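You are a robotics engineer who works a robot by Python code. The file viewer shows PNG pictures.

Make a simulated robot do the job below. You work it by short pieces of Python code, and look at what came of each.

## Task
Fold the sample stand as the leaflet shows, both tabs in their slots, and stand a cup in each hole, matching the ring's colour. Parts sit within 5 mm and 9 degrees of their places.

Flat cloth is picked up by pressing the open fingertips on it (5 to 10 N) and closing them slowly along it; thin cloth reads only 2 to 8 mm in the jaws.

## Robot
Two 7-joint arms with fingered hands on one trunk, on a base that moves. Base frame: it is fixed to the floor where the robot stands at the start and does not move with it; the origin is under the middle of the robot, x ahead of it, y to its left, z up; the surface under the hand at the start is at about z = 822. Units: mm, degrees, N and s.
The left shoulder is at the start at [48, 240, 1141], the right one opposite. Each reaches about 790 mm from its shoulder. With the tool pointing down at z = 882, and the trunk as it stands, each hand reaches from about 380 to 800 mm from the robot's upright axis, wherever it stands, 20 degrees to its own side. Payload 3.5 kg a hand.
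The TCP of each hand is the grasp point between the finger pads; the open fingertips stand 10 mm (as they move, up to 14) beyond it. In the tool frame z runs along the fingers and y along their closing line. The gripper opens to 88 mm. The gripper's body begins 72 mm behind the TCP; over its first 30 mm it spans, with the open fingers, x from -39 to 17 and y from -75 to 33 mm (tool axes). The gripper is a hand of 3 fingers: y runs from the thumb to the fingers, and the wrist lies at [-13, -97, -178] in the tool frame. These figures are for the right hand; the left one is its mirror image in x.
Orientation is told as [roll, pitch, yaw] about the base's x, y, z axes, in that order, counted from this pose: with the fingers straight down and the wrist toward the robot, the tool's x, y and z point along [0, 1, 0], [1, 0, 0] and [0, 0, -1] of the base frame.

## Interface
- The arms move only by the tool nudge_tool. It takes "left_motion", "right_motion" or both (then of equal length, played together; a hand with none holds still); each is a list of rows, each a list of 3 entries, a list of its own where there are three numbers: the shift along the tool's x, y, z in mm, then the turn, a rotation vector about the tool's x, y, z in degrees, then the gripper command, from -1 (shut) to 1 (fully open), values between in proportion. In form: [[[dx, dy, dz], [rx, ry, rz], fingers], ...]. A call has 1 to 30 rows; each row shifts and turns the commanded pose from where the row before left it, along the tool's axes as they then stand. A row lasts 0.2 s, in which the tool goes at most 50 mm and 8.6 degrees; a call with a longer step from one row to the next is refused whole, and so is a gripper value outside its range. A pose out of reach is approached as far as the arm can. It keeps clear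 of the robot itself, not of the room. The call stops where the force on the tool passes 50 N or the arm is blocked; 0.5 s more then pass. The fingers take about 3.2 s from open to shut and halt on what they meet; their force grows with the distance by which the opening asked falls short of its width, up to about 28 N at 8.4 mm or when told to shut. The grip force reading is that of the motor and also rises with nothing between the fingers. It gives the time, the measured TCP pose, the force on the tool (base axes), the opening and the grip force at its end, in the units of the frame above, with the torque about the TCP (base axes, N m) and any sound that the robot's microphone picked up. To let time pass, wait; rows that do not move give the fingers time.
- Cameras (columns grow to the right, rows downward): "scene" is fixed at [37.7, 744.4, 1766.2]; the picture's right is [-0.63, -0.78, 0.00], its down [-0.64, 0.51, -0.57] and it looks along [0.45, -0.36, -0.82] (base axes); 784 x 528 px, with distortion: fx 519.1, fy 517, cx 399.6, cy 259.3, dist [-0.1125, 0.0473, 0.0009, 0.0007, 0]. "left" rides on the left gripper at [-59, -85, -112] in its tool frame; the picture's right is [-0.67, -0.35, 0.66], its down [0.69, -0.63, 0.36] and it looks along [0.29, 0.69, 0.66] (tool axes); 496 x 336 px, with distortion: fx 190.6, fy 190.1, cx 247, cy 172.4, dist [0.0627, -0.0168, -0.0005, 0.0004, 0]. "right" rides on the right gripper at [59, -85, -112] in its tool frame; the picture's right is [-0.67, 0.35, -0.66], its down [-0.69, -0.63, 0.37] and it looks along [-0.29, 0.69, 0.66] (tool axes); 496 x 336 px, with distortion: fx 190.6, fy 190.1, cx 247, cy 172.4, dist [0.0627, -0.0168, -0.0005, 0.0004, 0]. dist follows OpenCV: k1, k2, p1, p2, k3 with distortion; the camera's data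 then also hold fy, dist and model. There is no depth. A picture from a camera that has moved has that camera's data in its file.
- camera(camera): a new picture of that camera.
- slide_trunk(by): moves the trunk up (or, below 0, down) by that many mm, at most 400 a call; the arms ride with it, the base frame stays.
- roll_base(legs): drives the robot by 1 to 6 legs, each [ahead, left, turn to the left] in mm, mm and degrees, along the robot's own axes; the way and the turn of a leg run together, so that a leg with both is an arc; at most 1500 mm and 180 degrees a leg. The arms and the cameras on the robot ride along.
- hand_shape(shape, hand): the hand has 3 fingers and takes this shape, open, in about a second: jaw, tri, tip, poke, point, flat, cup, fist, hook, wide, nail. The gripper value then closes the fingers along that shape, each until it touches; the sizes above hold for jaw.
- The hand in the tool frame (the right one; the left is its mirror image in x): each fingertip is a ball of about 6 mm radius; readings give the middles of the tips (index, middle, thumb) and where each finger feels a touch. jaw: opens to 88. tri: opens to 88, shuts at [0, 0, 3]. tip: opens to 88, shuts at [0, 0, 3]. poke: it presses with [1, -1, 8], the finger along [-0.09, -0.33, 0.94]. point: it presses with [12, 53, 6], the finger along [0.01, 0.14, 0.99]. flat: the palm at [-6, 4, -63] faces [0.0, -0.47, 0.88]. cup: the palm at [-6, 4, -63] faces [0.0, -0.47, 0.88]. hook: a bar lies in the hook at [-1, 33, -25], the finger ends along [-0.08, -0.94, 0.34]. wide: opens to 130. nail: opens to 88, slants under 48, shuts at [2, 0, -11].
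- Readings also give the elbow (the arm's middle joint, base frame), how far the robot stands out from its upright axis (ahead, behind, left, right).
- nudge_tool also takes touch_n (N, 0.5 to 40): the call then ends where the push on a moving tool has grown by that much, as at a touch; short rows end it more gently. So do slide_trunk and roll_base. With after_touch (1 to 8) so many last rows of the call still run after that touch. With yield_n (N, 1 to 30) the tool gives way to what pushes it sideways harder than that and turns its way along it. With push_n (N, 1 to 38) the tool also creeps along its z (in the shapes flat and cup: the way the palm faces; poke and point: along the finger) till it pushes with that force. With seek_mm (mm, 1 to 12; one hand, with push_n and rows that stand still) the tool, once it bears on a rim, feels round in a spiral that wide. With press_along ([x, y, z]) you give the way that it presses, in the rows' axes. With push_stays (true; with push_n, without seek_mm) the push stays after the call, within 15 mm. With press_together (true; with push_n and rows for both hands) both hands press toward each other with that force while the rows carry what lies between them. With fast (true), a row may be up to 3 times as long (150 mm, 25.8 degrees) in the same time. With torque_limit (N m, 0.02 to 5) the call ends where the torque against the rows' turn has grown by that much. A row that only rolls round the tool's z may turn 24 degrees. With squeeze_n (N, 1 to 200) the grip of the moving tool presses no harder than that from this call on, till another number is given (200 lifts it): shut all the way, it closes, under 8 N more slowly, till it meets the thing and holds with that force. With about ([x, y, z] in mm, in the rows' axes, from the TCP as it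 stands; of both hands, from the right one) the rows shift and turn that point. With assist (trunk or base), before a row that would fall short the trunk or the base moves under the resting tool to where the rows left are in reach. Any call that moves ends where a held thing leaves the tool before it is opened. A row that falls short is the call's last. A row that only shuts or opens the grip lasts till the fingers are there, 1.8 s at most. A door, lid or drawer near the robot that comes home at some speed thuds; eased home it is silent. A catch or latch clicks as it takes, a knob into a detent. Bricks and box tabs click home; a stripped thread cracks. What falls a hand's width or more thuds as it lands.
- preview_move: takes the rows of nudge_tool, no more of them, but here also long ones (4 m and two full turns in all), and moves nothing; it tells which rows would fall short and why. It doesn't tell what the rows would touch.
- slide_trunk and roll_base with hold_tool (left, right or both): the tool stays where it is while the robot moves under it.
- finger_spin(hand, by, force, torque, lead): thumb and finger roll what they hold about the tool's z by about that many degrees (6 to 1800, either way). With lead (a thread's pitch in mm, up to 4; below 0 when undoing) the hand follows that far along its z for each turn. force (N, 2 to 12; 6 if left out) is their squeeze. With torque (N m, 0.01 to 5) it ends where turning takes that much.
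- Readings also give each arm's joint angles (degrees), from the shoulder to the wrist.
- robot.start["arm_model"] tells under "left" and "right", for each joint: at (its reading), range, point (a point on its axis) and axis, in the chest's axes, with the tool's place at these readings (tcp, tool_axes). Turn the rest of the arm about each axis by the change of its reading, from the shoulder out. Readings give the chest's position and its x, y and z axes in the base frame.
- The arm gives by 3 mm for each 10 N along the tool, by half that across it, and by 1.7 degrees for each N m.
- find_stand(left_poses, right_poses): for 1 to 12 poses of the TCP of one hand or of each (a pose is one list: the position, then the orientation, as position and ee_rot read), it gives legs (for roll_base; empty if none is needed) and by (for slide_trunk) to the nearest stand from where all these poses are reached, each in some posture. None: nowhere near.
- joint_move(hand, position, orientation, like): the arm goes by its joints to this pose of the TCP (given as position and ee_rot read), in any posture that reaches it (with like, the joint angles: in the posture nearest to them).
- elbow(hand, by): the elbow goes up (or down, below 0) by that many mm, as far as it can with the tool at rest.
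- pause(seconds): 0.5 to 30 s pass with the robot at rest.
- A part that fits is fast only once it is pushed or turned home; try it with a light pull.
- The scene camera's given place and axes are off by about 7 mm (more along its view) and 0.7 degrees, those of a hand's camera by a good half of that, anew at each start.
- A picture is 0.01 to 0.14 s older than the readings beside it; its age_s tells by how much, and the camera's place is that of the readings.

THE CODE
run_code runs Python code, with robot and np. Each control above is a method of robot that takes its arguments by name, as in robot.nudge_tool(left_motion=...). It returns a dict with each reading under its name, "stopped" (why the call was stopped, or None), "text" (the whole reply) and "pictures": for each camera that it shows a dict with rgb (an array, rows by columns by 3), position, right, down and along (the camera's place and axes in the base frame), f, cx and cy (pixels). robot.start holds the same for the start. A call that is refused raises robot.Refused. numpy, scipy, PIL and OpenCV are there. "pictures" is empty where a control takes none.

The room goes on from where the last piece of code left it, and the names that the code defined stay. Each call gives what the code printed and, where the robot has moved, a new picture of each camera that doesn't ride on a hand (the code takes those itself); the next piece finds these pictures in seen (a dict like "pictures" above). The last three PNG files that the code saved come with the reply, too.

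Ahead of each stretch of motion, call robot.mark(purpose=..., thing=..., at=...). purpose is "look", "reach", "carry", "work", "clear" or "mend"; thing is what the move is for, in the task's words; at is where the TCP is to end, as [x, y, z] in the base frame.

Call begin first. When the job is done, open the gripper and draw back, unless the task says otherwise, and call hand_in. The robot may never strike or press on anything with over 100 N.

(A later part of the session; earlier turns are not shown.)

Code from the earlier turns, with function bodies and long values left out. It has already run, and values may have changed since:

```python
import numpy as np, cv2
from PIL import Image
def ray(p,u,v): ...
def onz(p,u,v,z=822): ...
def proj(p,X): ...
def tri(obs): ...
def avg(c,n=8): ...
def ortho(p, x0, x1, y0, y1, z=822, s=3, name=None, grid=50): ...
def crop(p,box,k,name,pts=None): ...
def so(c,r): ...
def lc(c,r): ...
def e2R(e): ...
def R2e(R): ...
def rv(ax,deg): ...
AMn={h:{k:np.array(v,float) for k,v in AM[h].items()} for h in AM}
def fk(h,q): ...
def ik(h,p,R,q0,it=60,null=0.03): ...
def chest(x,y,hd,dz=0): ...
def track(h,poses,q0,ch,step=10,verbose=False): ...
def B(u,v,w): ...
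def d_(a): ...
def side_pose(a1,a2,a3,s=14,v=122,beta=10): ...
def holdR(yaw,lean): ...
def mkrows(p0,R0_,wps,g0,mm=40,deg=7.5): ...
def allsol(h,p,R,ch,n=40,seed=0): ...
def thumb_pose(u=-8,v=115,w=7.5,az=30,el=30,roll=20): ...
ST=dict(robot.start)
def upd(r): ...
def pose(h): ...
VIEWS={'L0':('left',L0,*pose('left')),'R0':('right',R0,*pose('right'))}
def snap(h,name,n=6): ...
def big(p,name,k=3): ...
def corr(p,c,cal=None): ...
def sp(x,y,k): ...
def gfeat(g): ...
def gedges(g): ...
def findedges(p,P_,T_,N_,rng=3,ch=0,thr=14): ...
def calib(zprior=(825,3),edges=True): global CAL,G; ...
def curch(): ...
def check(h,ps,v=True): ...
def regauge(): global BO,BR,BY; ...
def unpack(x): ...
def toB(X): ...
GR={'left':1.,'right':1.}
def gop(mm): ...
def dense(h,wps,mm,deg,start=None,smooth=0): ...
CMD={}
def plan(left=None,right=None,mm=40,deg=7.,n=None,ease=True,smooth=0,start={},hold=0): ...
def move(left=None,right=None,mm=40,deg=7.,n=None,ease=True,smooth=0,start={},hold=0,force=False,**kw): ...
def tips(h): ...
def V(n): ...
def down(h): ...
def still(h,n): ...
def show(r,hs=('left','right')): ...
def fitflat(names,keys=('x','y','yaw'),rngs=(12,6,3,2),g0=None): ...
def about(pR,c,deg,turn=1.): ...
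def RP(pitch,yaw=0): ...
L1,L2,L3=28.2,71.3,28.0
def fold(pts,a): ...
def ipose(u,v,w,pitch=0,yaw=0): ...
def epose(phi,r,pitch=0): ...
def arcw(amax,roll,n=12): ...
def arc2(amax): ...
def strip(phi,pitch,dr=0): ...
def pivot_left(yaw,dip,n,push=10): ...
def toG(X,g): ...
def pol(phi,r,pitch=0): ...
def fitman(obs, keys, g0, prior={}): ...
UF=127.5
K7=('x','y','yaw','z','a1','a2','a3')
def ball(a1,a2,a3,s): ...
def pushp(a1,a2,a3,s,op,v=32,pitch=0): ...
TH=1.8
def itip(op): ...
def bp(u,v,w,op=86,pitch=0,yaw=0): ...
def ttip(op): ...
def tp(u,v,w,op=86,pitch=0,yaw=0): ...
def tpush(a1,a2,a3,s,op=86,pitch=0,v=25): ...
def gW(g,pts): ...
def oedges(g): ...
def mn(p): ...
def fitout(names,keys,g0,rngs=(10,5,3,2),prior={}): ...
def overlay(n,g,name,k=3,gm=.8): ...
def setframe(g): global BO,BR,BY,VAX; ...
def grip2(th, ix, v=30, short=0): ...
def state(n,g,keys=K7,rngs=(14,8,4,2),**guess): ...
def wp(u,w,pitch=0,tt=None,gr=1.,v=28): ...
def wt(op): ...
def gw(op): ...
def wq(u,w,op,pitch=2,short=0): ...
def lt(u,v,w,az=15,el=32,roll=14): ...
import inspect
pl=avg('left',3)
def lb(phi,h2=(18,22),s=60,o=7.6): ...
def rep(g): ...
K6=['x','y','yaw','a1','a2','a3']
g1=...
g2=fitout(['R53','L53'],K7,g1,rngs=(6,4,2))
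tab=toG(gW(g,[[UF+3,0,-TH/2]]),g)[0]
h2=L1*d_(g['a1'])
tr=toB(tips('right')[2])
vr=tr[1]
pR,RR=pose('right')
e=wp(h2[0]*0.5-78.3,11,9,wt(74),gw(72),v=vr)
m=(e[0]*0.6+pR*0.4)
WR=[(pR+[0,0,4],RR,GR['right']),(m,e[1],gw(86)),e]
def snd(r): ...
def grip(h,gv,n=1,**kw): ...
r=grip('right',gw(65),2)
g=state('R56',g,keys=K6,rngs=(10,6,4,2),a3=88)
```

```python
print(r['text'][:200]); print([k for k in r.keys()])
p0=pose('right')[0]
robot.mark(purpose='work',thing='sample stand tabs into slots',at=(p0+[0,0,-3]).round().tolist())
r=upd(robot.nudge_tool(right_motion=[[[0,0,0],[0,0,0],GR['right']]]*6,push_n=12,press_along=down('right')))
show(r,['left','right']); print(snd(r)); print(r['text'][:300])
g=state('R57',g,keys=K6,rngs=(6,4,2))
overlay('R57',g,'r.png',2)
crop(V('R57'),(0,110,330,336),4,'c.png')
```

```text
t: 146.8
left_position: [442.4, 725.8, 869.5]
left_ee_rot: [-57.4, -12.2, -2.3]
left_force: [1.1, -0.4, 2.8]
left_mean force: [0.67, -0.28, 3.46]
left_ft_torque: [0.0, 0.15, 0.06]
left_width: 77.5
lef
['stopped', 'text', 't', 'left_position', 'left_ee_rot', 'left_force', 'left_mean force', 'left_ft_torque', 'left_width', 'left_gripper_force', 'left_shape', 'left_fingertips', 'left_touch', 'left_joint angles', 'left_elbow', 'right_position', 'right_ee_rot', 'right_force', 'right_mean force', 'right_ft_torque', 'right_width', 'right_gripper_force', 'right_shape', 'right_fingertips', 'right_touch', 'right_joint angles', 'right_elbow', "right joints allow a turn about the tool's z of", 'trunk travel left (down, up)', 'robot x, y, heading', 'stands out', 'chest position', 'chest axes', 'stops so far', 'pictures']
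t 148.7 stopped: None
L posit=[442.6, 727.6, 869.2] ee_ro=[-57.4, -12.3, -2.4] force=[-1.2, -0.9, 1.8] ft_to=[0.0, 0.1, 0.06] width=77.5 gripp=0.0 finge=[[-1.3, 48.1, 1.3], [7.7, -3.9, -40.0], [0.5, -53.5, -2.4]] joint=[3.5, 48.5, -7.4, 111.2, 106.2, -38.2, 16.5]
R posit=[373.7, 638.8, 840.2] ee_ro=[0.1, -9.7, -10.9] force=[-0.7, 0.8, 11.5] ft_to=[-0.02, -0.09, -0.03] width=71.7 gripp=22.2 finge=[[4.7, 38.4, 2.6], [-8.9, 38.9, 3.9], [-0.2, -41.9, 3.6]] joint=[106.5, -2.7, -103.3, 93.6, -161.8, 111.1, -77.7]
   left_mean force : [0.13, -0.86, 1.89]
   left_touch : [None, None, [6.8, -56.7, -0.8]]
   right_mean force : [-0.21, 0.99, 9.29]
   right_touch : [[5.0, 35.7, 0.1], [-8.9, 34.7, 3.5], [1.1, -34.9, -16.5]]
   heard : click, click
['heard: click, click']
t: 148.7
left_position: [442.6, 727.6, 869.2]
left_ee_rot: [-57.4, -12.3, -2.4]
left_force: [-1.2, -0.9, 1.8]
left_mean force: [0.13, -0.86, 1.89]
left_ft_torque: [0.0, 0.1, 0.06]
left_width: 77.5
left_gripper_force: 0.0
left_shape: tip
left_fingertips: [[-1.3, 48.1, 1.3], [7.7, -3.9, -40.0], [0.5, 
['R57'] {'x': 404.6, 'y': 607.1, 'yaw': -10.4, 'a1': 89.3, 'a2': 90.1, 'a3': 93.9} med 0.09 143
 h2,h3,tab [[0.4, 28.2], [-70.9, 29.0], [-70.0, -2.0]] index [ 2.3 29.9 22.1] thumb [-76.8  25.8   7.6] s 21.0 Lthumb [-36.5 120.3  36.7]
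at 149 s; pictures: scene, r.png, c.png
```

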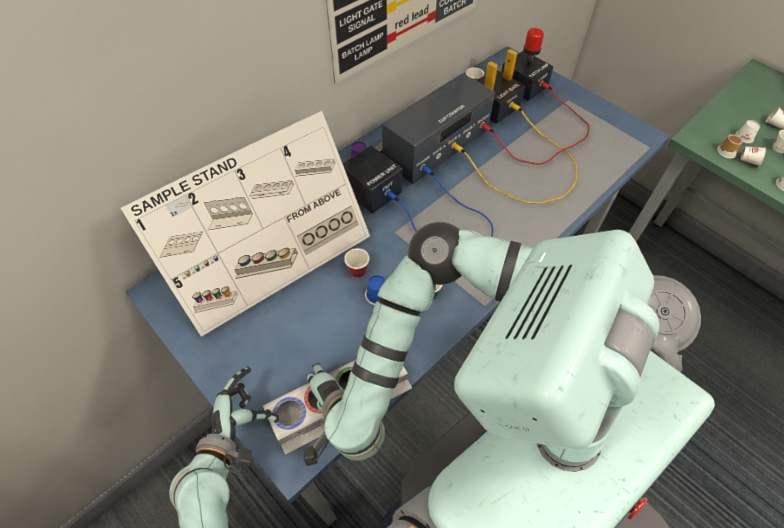

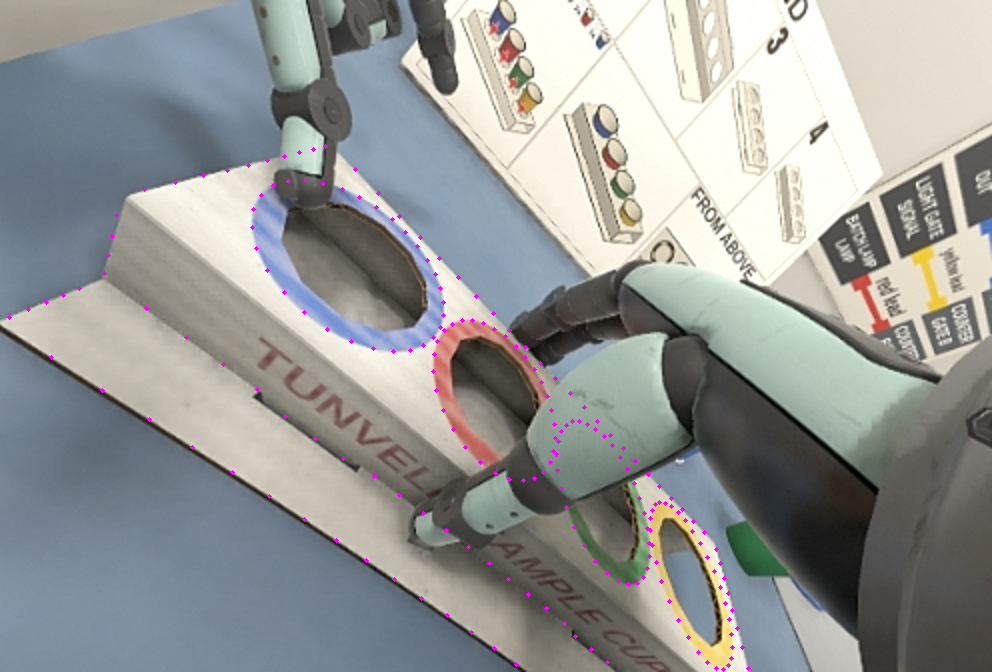

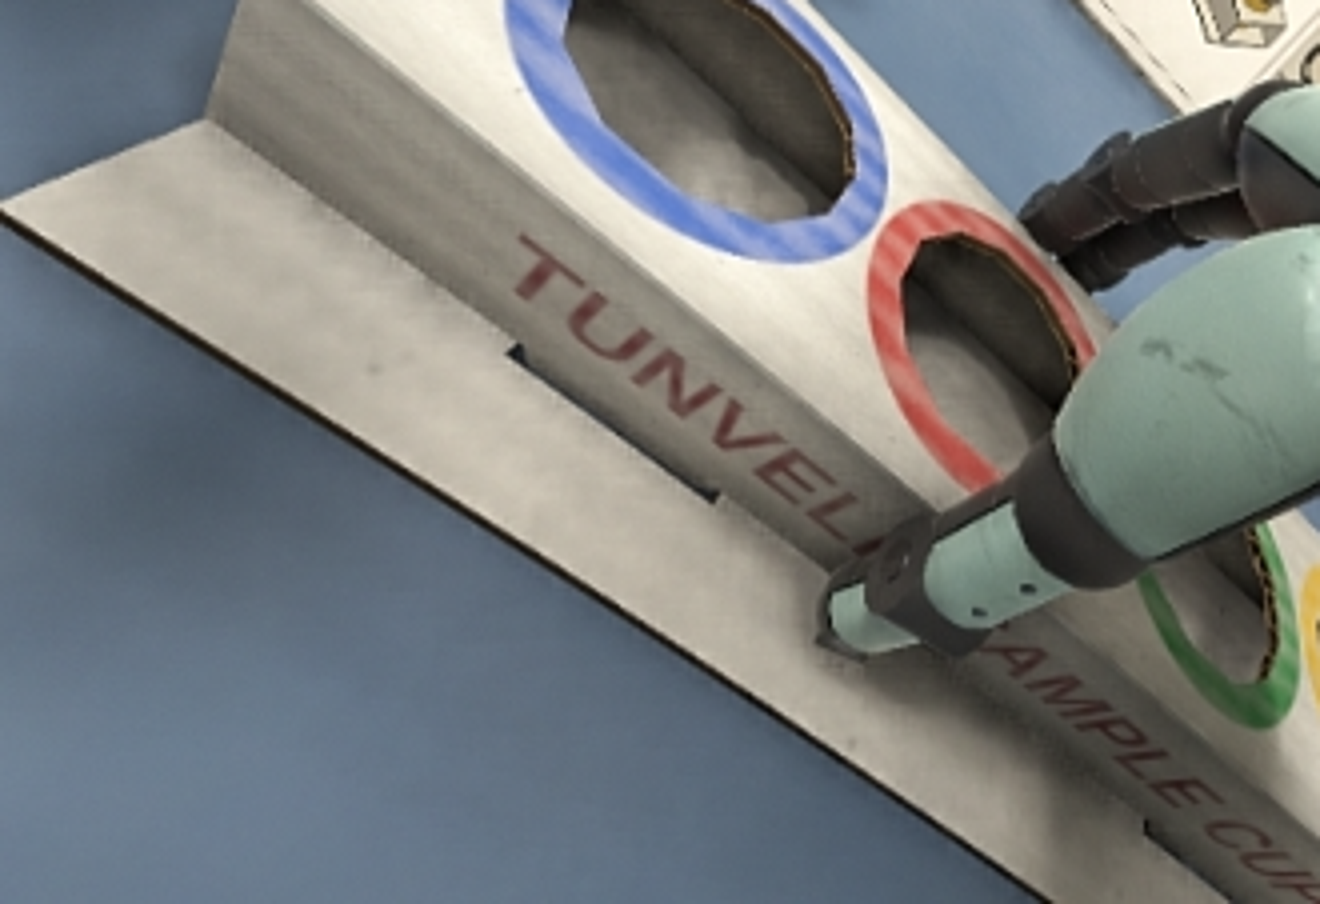

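```python
print(AMn['left']['range'].tolist(),AMn['right']['range'].tolist())
for rl,yw in [(-90,0),(-90,20),(-75,0),(-105,0)]:
  for P in [(500,540,1000)]:
    print('L',rl,yw); 
    o=track('left',[(np.array([450,760,960.]),e2R([-60,-5,0])),(np.array(P,float),e2R([rl,0,yw])),(np.array([425,700,860.]),e2R([0,0,-15]))],ST['left_joint angles'],curch())
    for q,e,pts in o[1:]: print('  ',q.round(0).astype(int).tolist(),round(e),pts[3].round(0),pts[5].round(0))
    o=track('right',[(np.array([430,630,920.]),e2R([0,0,10])),(np.array([497,421,850.]),e2R([0,0,20])),(np.array(P,float)-[0,22,0],e2R([180+rl,0,yw]))],ST['right_joint angles'],curch())
    for q,e,pts in o[1:]: print(' R',q.round(0).astype(int).tolist(),round(e),pts[3].round(0),pts[5].round(0))
print([k for k in VIEWS.keys()])
crop(V('L50'),(320,135,496,215),6,'c.png')
VIEWS['L49']=('left',pl,None,None) if False else VIEWS.get('L49',None)
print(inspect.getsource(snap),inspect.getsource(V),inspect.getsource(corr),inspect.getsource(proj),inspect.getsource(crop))
```

```text
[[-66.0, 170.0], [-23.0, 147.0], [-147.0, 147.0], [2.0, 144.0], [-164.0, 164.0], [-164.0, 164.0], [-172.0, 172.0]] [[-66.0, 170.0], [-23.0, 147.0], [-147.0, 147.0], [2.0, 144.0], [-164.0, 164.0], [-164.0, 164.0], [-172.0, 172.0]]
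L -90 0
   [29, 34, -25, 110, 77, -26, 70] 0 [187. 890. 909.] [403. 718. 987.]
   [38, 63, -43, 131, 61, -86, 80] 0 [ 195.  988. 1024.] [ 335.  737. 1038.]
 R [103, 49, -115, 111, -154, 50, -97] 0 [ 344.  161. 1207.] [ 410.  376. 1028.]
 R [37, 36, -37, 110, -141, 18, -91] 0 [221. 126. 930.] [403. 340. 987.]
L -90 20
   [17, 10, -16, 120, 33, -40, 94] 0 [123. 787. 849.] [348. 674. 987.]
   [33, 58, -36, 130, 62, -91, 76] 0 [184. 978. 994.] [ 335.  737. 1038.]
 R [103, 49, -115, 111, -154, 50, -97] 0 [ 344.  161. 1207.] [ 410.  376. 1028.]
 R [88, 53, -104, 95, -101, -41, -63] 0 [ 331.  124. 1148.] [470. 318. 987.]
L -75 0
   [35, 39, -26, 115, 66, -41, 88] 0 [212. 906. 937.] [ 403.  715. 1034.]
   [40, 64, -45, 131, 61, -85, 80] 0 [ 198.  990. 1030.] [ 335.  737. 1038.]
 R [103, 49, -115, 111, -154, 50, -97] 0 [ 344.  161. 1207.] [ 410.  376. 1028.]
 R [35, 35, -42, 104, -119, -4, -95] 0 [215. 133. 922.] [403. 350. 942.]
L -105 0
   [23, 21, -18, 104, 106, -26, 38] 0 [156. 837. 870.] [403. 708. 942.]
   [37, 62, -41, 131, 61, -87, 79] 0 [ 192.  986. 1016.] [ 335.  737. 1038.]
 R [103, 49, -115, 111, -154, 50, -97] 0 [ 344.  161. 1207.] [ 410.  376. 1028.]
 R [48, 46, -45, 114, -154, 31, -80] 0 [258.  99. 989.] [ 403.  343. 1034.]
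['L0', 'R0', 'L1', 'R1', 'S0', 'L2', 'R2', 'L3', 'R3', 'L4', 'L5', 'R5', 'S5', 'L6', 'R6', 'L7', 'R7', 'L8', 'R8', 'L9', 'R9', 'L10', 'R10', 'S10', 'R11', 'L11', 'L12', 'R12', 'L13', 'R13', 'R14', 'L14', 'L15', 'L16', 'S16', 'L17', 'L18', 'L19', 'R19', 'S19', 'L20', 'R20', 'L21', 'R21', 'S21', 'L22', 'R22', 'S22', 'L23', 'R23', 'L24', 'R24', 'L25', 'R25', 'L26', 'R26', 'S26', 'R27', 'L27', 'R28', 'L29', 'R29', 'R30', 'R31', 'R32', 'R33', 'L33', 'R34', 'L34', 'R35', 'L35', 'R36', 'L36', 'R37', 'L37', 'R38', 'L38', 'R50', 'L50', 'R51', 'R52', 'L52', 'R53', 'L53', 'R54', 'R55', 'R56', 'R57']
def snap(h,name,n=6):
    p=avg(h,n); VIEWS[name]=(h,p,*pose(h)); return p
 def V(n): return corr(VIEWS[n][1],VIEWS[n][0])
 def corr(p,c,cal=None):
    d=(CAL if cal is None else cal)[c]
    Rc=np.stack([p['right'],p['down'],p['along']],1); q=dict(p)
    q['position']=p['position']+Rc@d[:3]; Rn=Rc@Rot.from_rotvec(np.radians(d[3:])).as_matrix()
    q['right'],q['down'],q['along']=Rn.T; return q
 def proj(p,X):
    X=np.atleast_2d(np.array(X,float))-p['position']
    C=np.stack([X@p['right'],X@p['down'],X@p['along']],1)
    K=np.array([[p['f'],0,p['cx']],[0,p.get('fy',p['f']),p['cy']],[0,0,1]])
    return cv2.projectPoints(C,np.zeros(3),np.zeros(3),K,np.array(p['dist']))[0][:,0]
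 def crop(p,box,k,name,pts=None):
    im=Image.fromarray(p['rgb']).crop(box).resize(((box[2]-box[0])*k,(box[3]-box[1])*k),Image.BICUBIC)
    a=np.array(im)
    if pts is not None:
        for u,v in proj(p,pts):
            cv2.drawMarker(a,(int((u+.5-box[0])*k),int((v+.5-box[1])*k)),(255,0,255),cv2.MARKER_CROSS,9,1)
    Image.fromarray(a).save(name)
at 149 s; pictures: c.png
```

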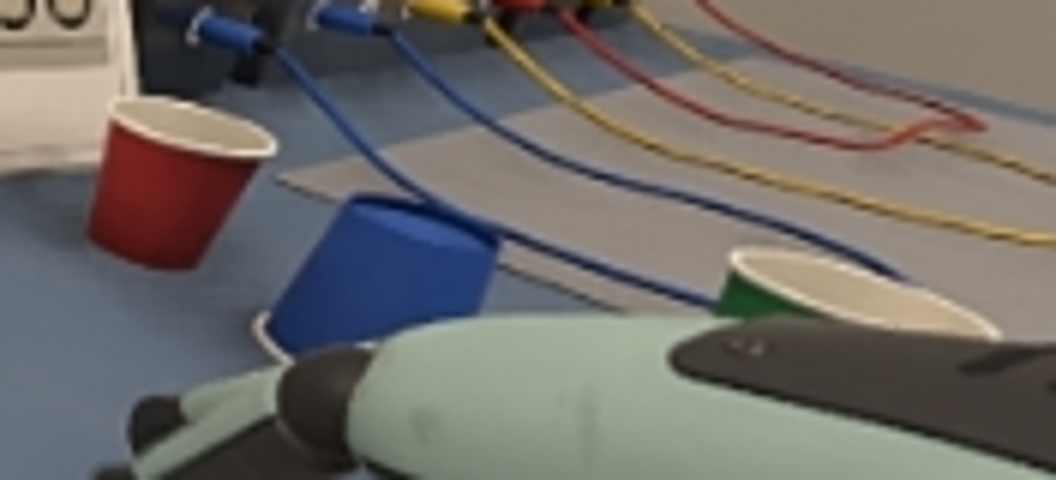

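```python
def cat(*parts):
    out=[]
    for p_ in parts: out+=p_
    return out
def pad(rows,n,gv): return rows+[[[0,0,0],[0,0,0],float(gv)]]*(n-len(rows))
def run(left=None,right=None,**kw):
    n=max(len(x) for x in [left,right] if x); rows={}
    if left: rows['left_motion']=pad(left,n,left[-1][2])
    if right: rows['right_motion']=pad(right,n,right[-1][2])
    t=robot.preview_move(**rows)['text']
    if 'every row is in reach' not in t: raise RuntimeError(t[:500])
    r=upd(robot.nudge_tool(**rows,**kw))
    for h in ['left','right']:
        if h+'_motion' in rows: GR[h]=rows[h+'_motion'][-1][2]; CMD[h]=pose(h)
    return r
def rowsfor(h,w,start=None,**kw):
    return plan(**{h:w},start={} if start is None else {h:start},**kw)[h+'_motion']
setframe(g)
pR,RR=pose('right'); pL,RL=pose('left')
Z=rv([0,0,1],2-g['yaw']); o0=np.array([g['x'],g['y'],0]); o1=np.array([460,610,0])
pT=Z@(pR-o0)+o1; RT=Z@RR
rl=rowsfor('left',[(pL+[0,4,30],RL),(np.array([500,750,980.]),e2R([-75,0,0]))],mm=30,smooth=0)
rr=cat(pad([],2,GR['right']),rowsfor('right',[(pR+[0,0,9],RR),(pT+[0,0,9],RT)],mm=15,deg=4))
print(len(rl),len(rr),pT.round(1))
robot.mark(purpose='carry',thing='sample stand',at=pT.round().tolist())
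r=run(rl,rr); show(r,['left','right'])
g=state('R58',dict(g,x=460,y=610,yaw=2,z=829),keys=K7,rngs=(10,6,4,2))
overlay('R58',g,'r.png',2)
r=move(right=[(pose('right')[0]+[0,0,-11],pose('right')[1])],mm=2.5,ease=False,touch_n=2.5); show(r,['right'])
snap('left','L58',3); big(V('L58'),'l.png',2)
```

```text
6 7 [423.1 634.3 840.2]
t 151.0 stopped: None
L posit=[500.1, 748.6, 978.2] ee_ro=[-75.0, -0.3, 0.2] force=[0.6, -0.7, 0.0] ft_to=[0.01, -0.03, 0.04] width=74.1 gripp=0.1 finge=[[-1.3, 48.1, 1.3], [7.7, -3.9, -40.0], [0.1, -50.0, 0.4]] joint=[17.3, 56.4, -5.8, 102.9, 126.6, -45.7, 35.3]
R posit=[424.2, 633.3, 842.6] ee_ro=[-0.1, -9.5, 1.3] force=[0.5, -0.4, -0.1] ft_to=[0.02, 0.01, 0.03] width=71.8 gripp=22.6 finge=[[4.7, 38.4, 2.6], [-8.9, 38.9, 3.9], [0.3, -43.0, 2.8]] joint=[111.0, 3.7, -109.5, 94.9, -156.1, 89.2, -75.8]
   right_touch : [[4.3, 35.6, 0.4], [-9.7, 35.8, 4.3], [0.7, -35.4, -15.9]]
['R58'] {'x': 460.0, 'y': 608.6, 'yaw': 1.2, 'z': 823.9, 'a1': 87.5, 'a2': 91.3, 'a3': 92.5} med 0.49 155
 h2,h3,tab [[1.2, 28.2], [-70.1, 29.7], [-70.3, -1.3]] index [ 3.  30.2 22.5] thumb [-77.2  25.7   8.9] s 20.6 Lthumb [ -6.9 139.6 153.9]
t 153.1 stopped: stopped in row 4 (right hand): the force on the tool changed by as much as was asked; the commanded pose now lies on the row's line, as far along as the tool got
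R posit=[424.1, 635.4, 841.0] ee_ro=[-0.1, -9.5, 1.3] force=[-0.3, -0.1, 0.9] ft_to=[0.01, -0.01, 0.0] width=71.8 gripp=23.4 finge=[[4.7, 36.8, 2.4], [-9.0, 37.7, 4.4], [0.3, -43.0, 2.8]] joint=[110.8, 3.2, -109.7, 94.2, -156.1, 89.1, -75.6]
   right_touch : [[5.5, 34.7, 0.3], [-9.1, 35.3, 3.7], [0.8, -36.0, -16.1]]
   stopped in row 4 (right hand) : the force on the tool changed by as much as was asked; the commanded pose now lies on the row's line, as far along as the tool got
at 154 s; pictures: scene, r.png, l.png
```

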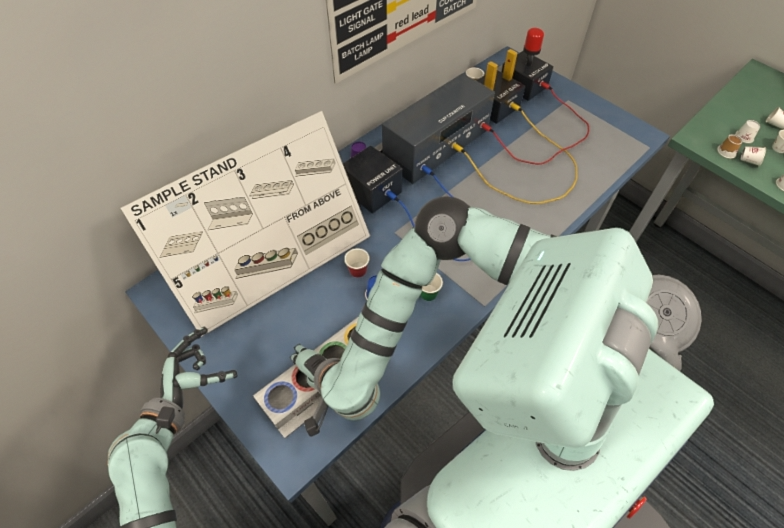

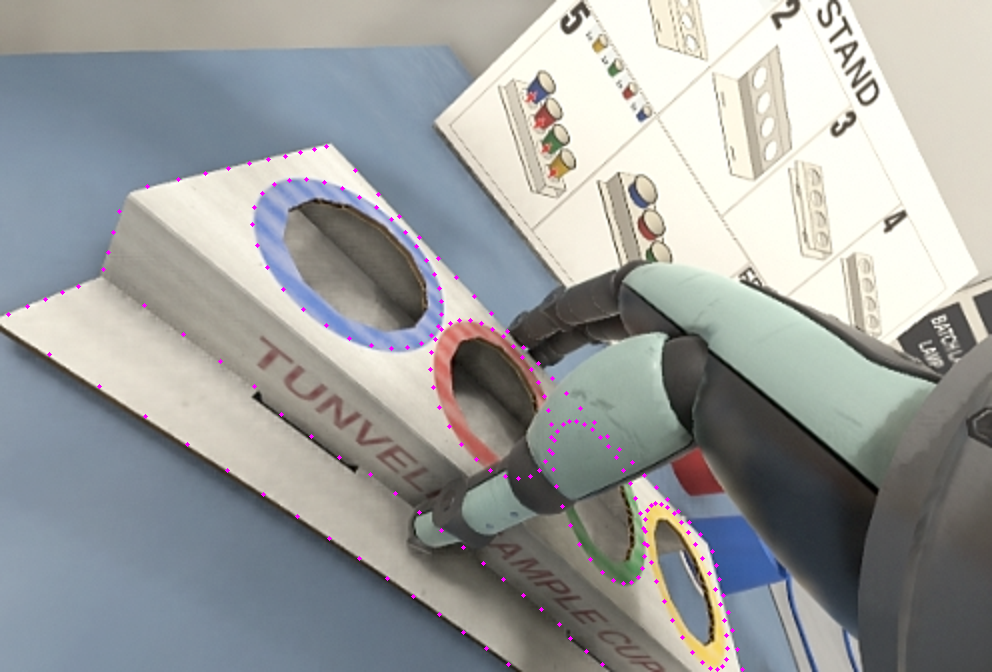

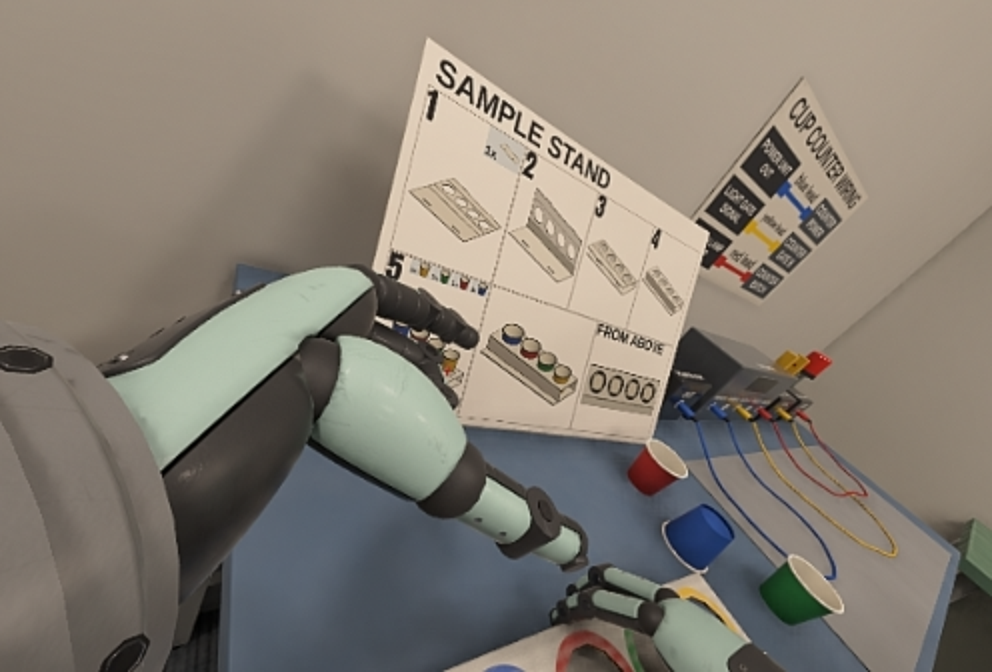

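```python
pR,RR=pose('right')
robot.mark(purpose='clear',thing='sample stand',at=(pR+[0,0,4]).round().tolist())
rows=[[[0,0,0],[0,0,0],gw(76)],[list(RR.T@[0,0,1.]),[0,0,0],gw(84)],[list(RR.T@[1,0,2.]),[0,0,0],gw(92)],[list(RR.T@[1,0,2.]),[0,0,0],gw(98)]]
r=run(right=rows); show(r,['right']); print(snd(r))
g=state('R59',dict(g,z=822),keys=K7,rngs=(14,8,4,2))
overlay('R59',g,'r.png',2)
crop(V('R59'),(0,80,330,336),4,'c.png')
```

```text
t 155.4 stopped: None
R posit=[426.9, 635.0, 845.3] ee_ro=[-0.1, -9.4, 1.3] force=[-0.4, -0.5, -0.6] ft_to=[0.01, 0.0, 0.01] width=97.2 gripp=0.1 finge=[[6.0, 54.1, -0.2], [-8.9, 54.5, 0.2], [-0.6, -55.3, -1.9]] joint=[111.2, 3.8, -109.4, 94.4, -155.6, 88.8, -76.1]
[]
['R59'] {'x': 460.3, 'y': 611.0, 'yaw': 1.8, 'z': 822.3, 'a1': 89.1, 'a2': 90.2, 'a3': 93.5} med 0.09 154
 h2,h3,tab [[0.5, 28.2], [-70.8, 29.1], [-70.2, -1.9]] index [20.7 30.6 32. ] thumb [-87.6  24.9  15.9] s 12.5 Lthumb [ -5.9 137.1 155.2]
at 156 s; pictures: scene, r.png, c.png
```

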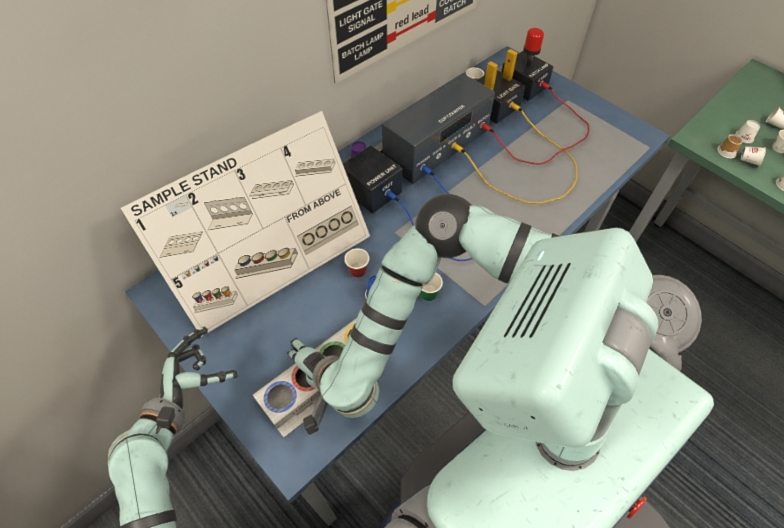

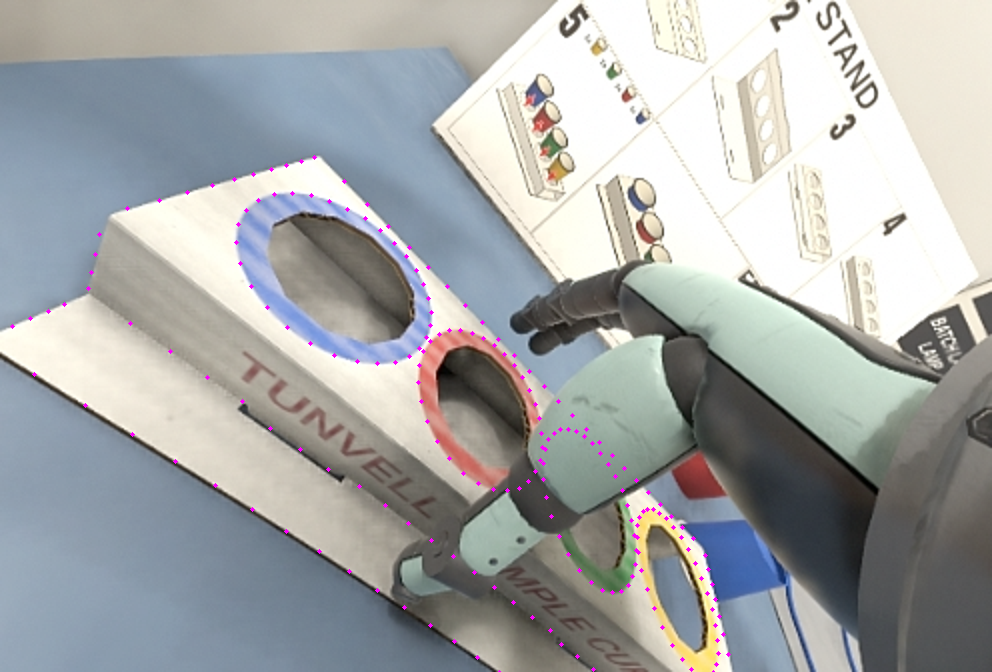

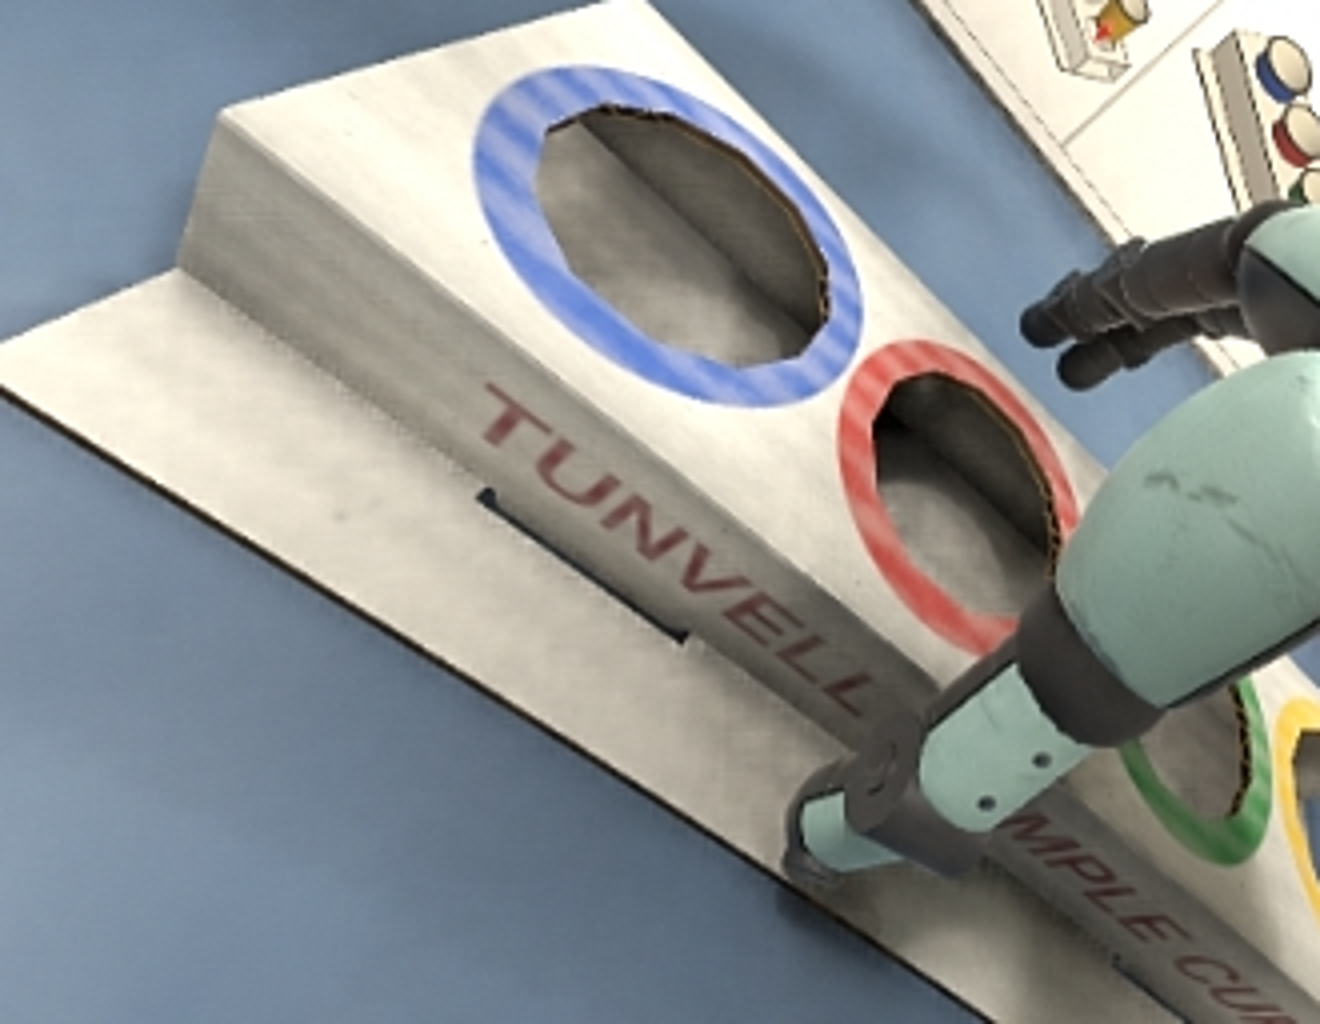

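```python
setframe(g); GS=dict(g)
ZT=820.6
def circ(c,r,n=24,ax=np.array([0,0,1.])):
    ax=np.array(ax,float)/np.linalg.norm(ax); e1=np.cross(ax,[1,0,0]) if abs(ax[0])<.9 else np.cross(ax,[0,1,0]); e1/=np.linalg.norm(e1); e2=np.cross(ax,e1)
    a=np.linspace(0,2*np.pi,n,endpoint=False); return np.array(c,float)+r*(np.outer(np.cos(a),e1)+np.outer(np.sin(a),e2))
def cuppts(x,y,up=True,H=40,rt=27,rb=19,z=None):
    z=ZT if z is None else z
    return np.vstack([circ([x,y,z+H],rt if up else rb),circ([x,y,z],rb if up else rt)])
def crop2(p,box,k,name,pts=None):
    a=np.array(Image.fromarray(p['rgb']).crop(box).resize(((box[2]-box[0])*k,(box[3]-box[1])*k),Image.BICUBIC))
    if pts is not None:
        for u,v in proj(p,pts): cv2.circle(a,(int((u+.5-box[0])*k),int((v+.5-box[1])*k)),1,(255,0,255),-1)
    Image.fromarray(a).save(name)
snap('left','L59',8); VIEWS['S59']=('scene',avg('scene',6),None,None)
P=np.vstack([cuppts(578,416),cuppts(497,421,False),cuppts(432,335)])
crop2(V('L59'),(300,205,440,325),8,'l.png',P)
crop2(V('L38'),(320,150,496,250),7,'c.png',P)
crop2(V('S0'),(320,230,470,330),8,'s.png',P)
```

```text
at 160 s; pictures: l.png, c.png, s.png
```

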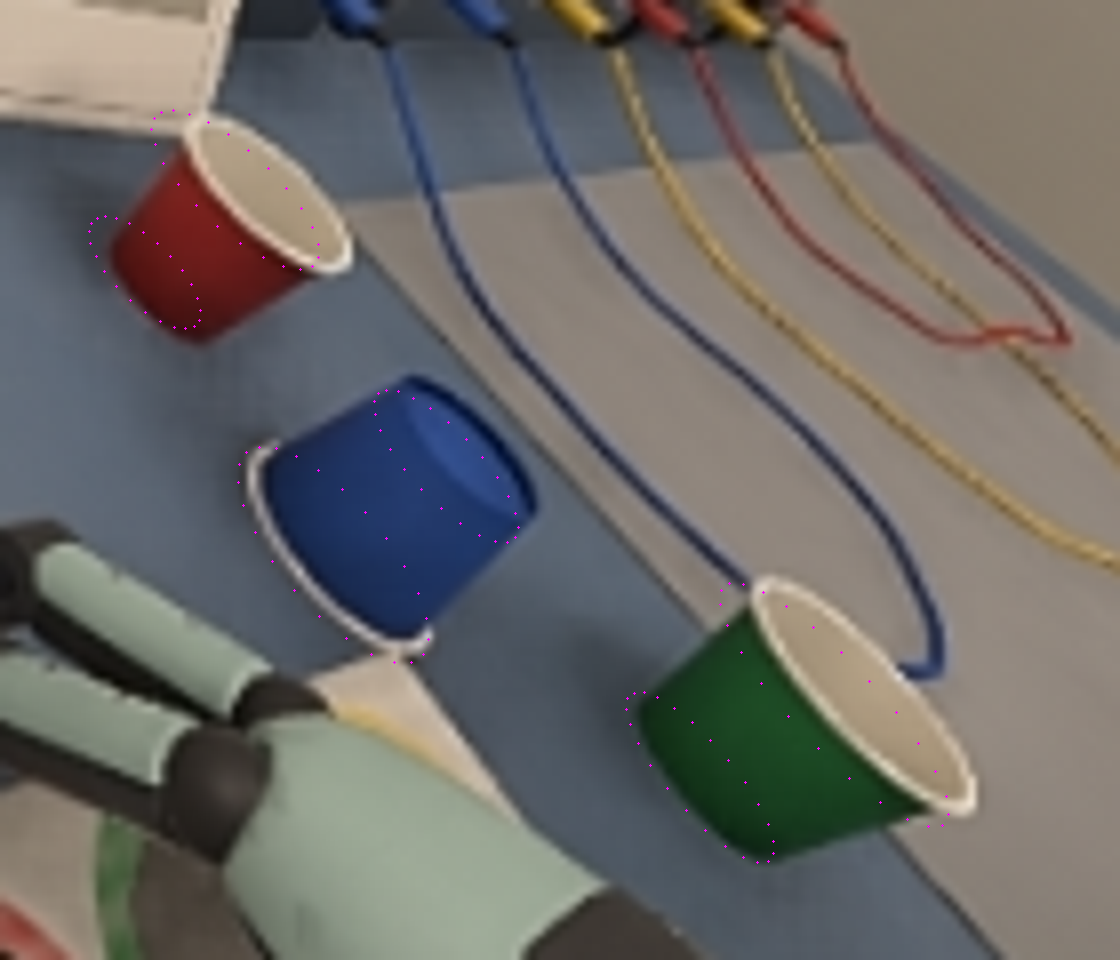

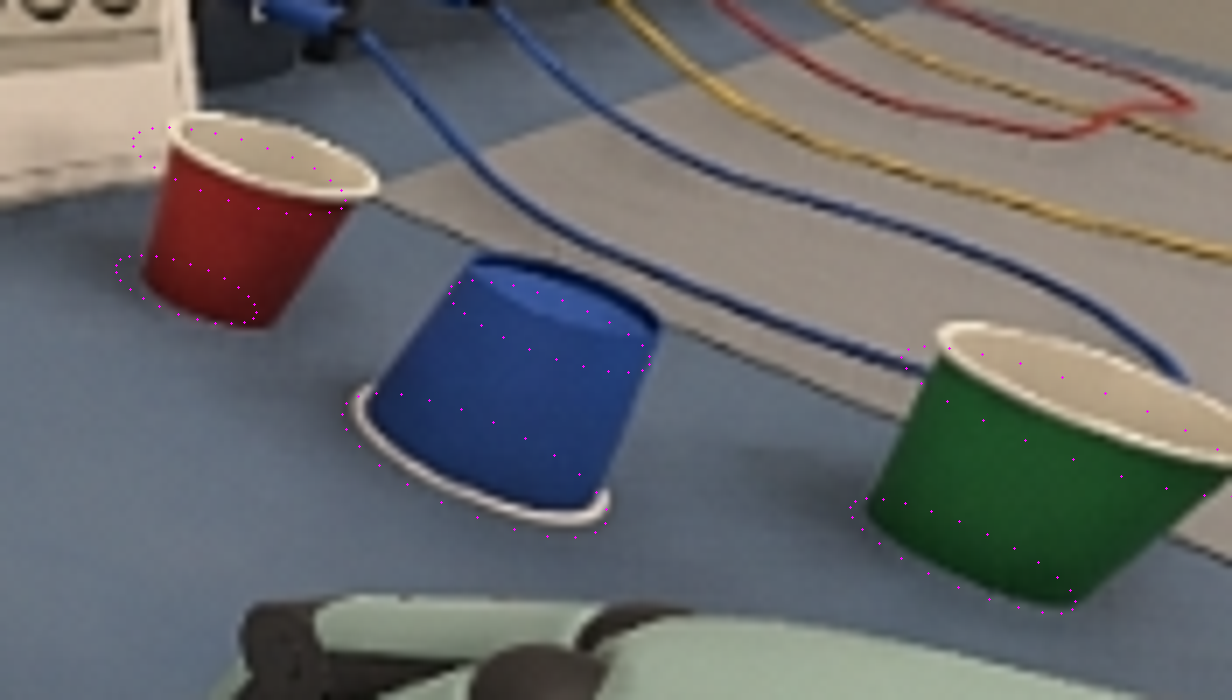

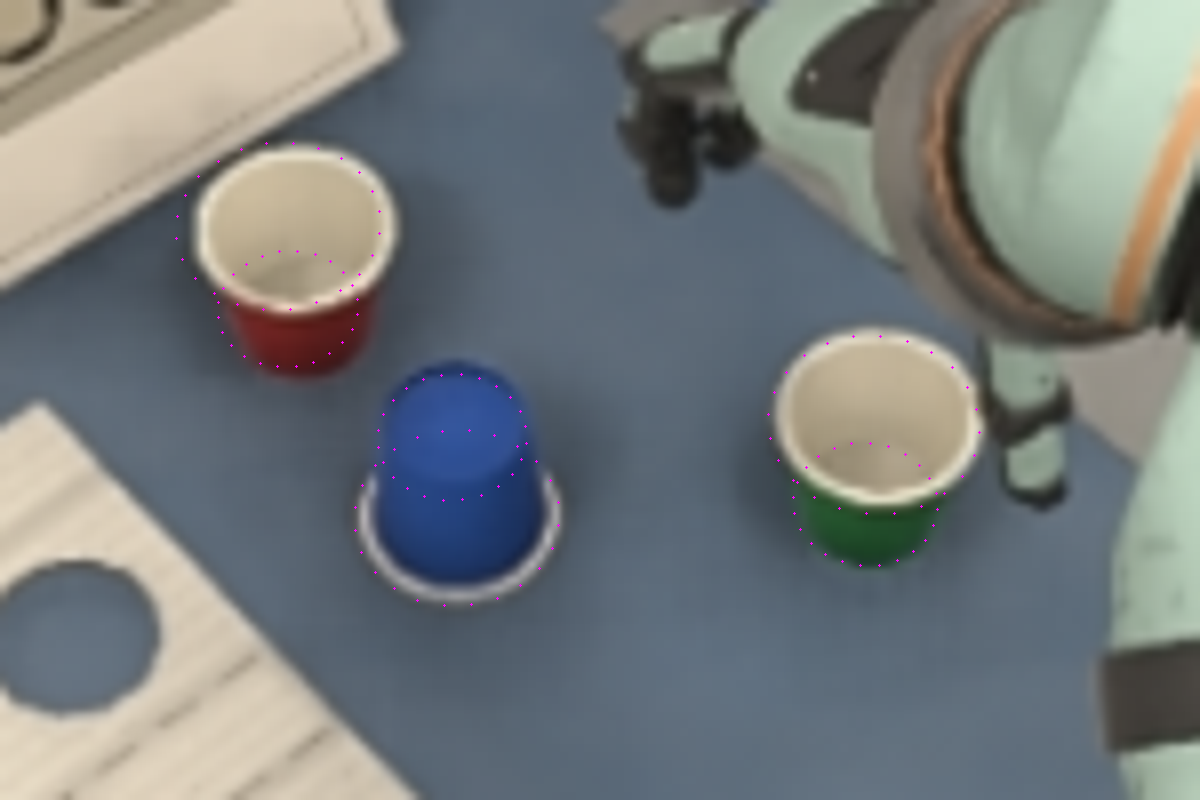

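```python
from scipy.optimize import least_squares
def px(pt,box,k): return np.array([pt[0]/k+box[0]-.5,pt[1]/k+box[1]-.5])
def dcirc(p,c,r,uv,ax=(0,0,1)):
    Q=proj(p,circ(c,r,120,ax)); cnt=Q.astype(np.float32).reshape(-1,1,2)
    return [cv2.pointPolygonTest(cnt*10,(float(u*10),float(v*10)),True)/10 for u,v in uv]
O={'L59':((300,205),8,{('r','rim'):[(184,130),(205,113),(280,150),(353,252),(332,275),(235,215)],('r','bot'):[(111,255),(140,310),(200,345)],
 ('b','rim'):[(247,475),(270,438),(300,585),(410,655),(433,635)],('b','bot'):[(410,375),(480,415),(538,500)],
 ('g','rim'):[(751,595),(770,574),(870,635),(977,795),(955,815),(830,730)],('g','bot'):[(639,715),(690,805),(765,860)]}),
'L38':((320,150),7,{('r','rim'):[(167,128),(205,112),(310,135),(381,187),(330,203),(240,182)],('r','bot'):[(143,280),(190,315),(255,328)],
 ('b','rim'):[(351,410),(430,478),(570,526),(611,503)],('b','bot'):[(500,252),(590,275),(662,322)],
 ('g','rim'):[(936,335),(965,321),(1100,350),(1080,428),(1200,462)],('g','bot'):[(868,512),(950,575),(1055,605)]}),
'S0':((320,230),8,{('r','rim'):[(194,228),(297,143),(400,228),(297,316)],('r','bot'):[(300,381)],('b','rim'):[(357,515),(460,603),(562,515)],('b','bot'):[(455,358)],
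 ('g','rim'):[(775,415),(880,327),(983,415),(880,506)],('g','bot'):[(870,567)]})}
def res(x):
    C={'r':x[0:2],'b':x[2:4],'g':x[4:6]}; H,rt,rb,z=x[6:]; out=[(z-ZT)*1.]
    for n,(box,k,d) in O.items():
        p=V(n)
        for (c,w),pts in d.items():
            h=(H-1.2 if w=='rim' else 0); h=H-h if c=='b' else h
            out+=dcirc(p,[*C[c],z+h],rt if w=='rim' else rb,[px(q,box,k) for q in pts])
    return np.array(out)
s=least_squares(res,[572,414,498,420,431,334,43,27,19,ZT],diff_step=None,x_scale=1,jac=lambda x:np.stack([(res(x+e*.2)-res(x-e*.2))/.4 for e in np.eye(10)],1))
print(s.x.round(1),np.abs(s.fun).mean().round(2))
CUP={'red':s.x[0:2],'blue':s.x[2:4],'green':s.x[4:6]}; CH,CRT,CRB=s.x[6:9]
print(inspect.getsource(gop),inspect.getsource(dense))
```

```text
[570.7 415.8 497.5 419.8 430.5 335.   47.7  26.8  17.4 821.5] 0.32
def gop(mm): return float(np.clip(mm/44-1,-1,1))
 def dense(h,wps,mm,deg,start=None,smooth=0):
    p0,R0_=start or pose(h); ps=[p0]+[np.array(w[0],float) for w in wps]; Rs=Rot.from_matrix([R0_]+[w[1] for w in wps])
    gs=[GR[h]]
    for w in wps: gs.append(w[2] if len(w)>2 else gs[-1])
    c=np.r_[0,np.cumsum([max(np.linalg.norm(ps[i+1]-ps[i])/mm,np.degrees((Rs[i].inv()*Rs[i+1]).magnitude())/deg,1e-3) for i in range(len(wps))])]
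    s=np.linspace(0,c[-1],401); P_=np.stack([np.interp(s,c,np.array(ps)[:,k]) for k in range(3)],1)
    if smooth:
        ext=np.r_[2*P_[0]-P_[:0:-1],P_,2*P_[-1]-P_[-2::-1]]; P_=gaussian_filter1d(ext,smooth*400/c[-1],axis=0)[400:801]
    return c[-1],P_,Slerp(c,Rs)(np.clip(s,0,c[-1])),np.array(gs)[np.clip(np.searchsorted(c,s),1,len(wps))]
at 160 s; pictures: none, as the robot has not moved
```

```python
pR,RR=pose('right')
Rb=e2R([0,0,35]); pb=np.r_[CUP['blue'],861.]+Rb@[1,0,0]
W=[(pR+[2,0,45],RR,gw(98)),(np.array([440,580,915.]),e2R([0,-4,10]),gw(80)),(pb+[-6,20,52],Rb,gw(60)),(pb+[0,0,28],Rb,gw(58))]
check('right',W)
robot.mark(purpose='reach',thing='blue cup',at=pb.round().tolist())
r=move(right=W,mm=35,smooth=0.5); show(r,['right']); print(ST['right_elbow'])
snap('right','R60',6)
P=np.vstack([cuppts(*CUP[c],c!='blue',CH,CRT,CRB,821) for c in CUP])
crop2(V('R60'),(0,0,496,336),2,'r.png',P); crop2(V('R60'),(130,130,300,280),6,'c.png',P)
```

```text
[119, 6, -108, 97, -148, 86, -76] 0 elb [338, 397, 1228] wr [305, 620, 1050]
[121, 21, -111, 109, -144, 71, -80] 0 elb [348, 326, 1267] wr [335, 549, 1086]
[115, 52, -118, 113, -137, 35, -111] 0 elb [330, 163, 1264] wr [419, 375, 1091]
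[108, 54, -116, 112, -140, 35, -114] 0 elb [330, 145, 1239] wr [425, 355, 1067]
every row is in reach
t 164.4 stopped: None
R posit=[495.3, 419.8, 887.2] ee_ro=[0.3, 0.1, 35.2] force=[0.4, -0.3, 0.5] ft_to=[0.0, 0.01, -0.02] width=56.5 gripp=0.0 finge=[[5.6, 33.7, 4.4], [-8.9, 34.4, 3.0], [0.4, -36.2, 2.7]] joint=[109.4, 54.1, -117.3, 112.4, -140.9, 34.2, -112.3]
[328.2, 144.2, 1244.3]
at 165 s; pictures: scene, r.png, c.png
```

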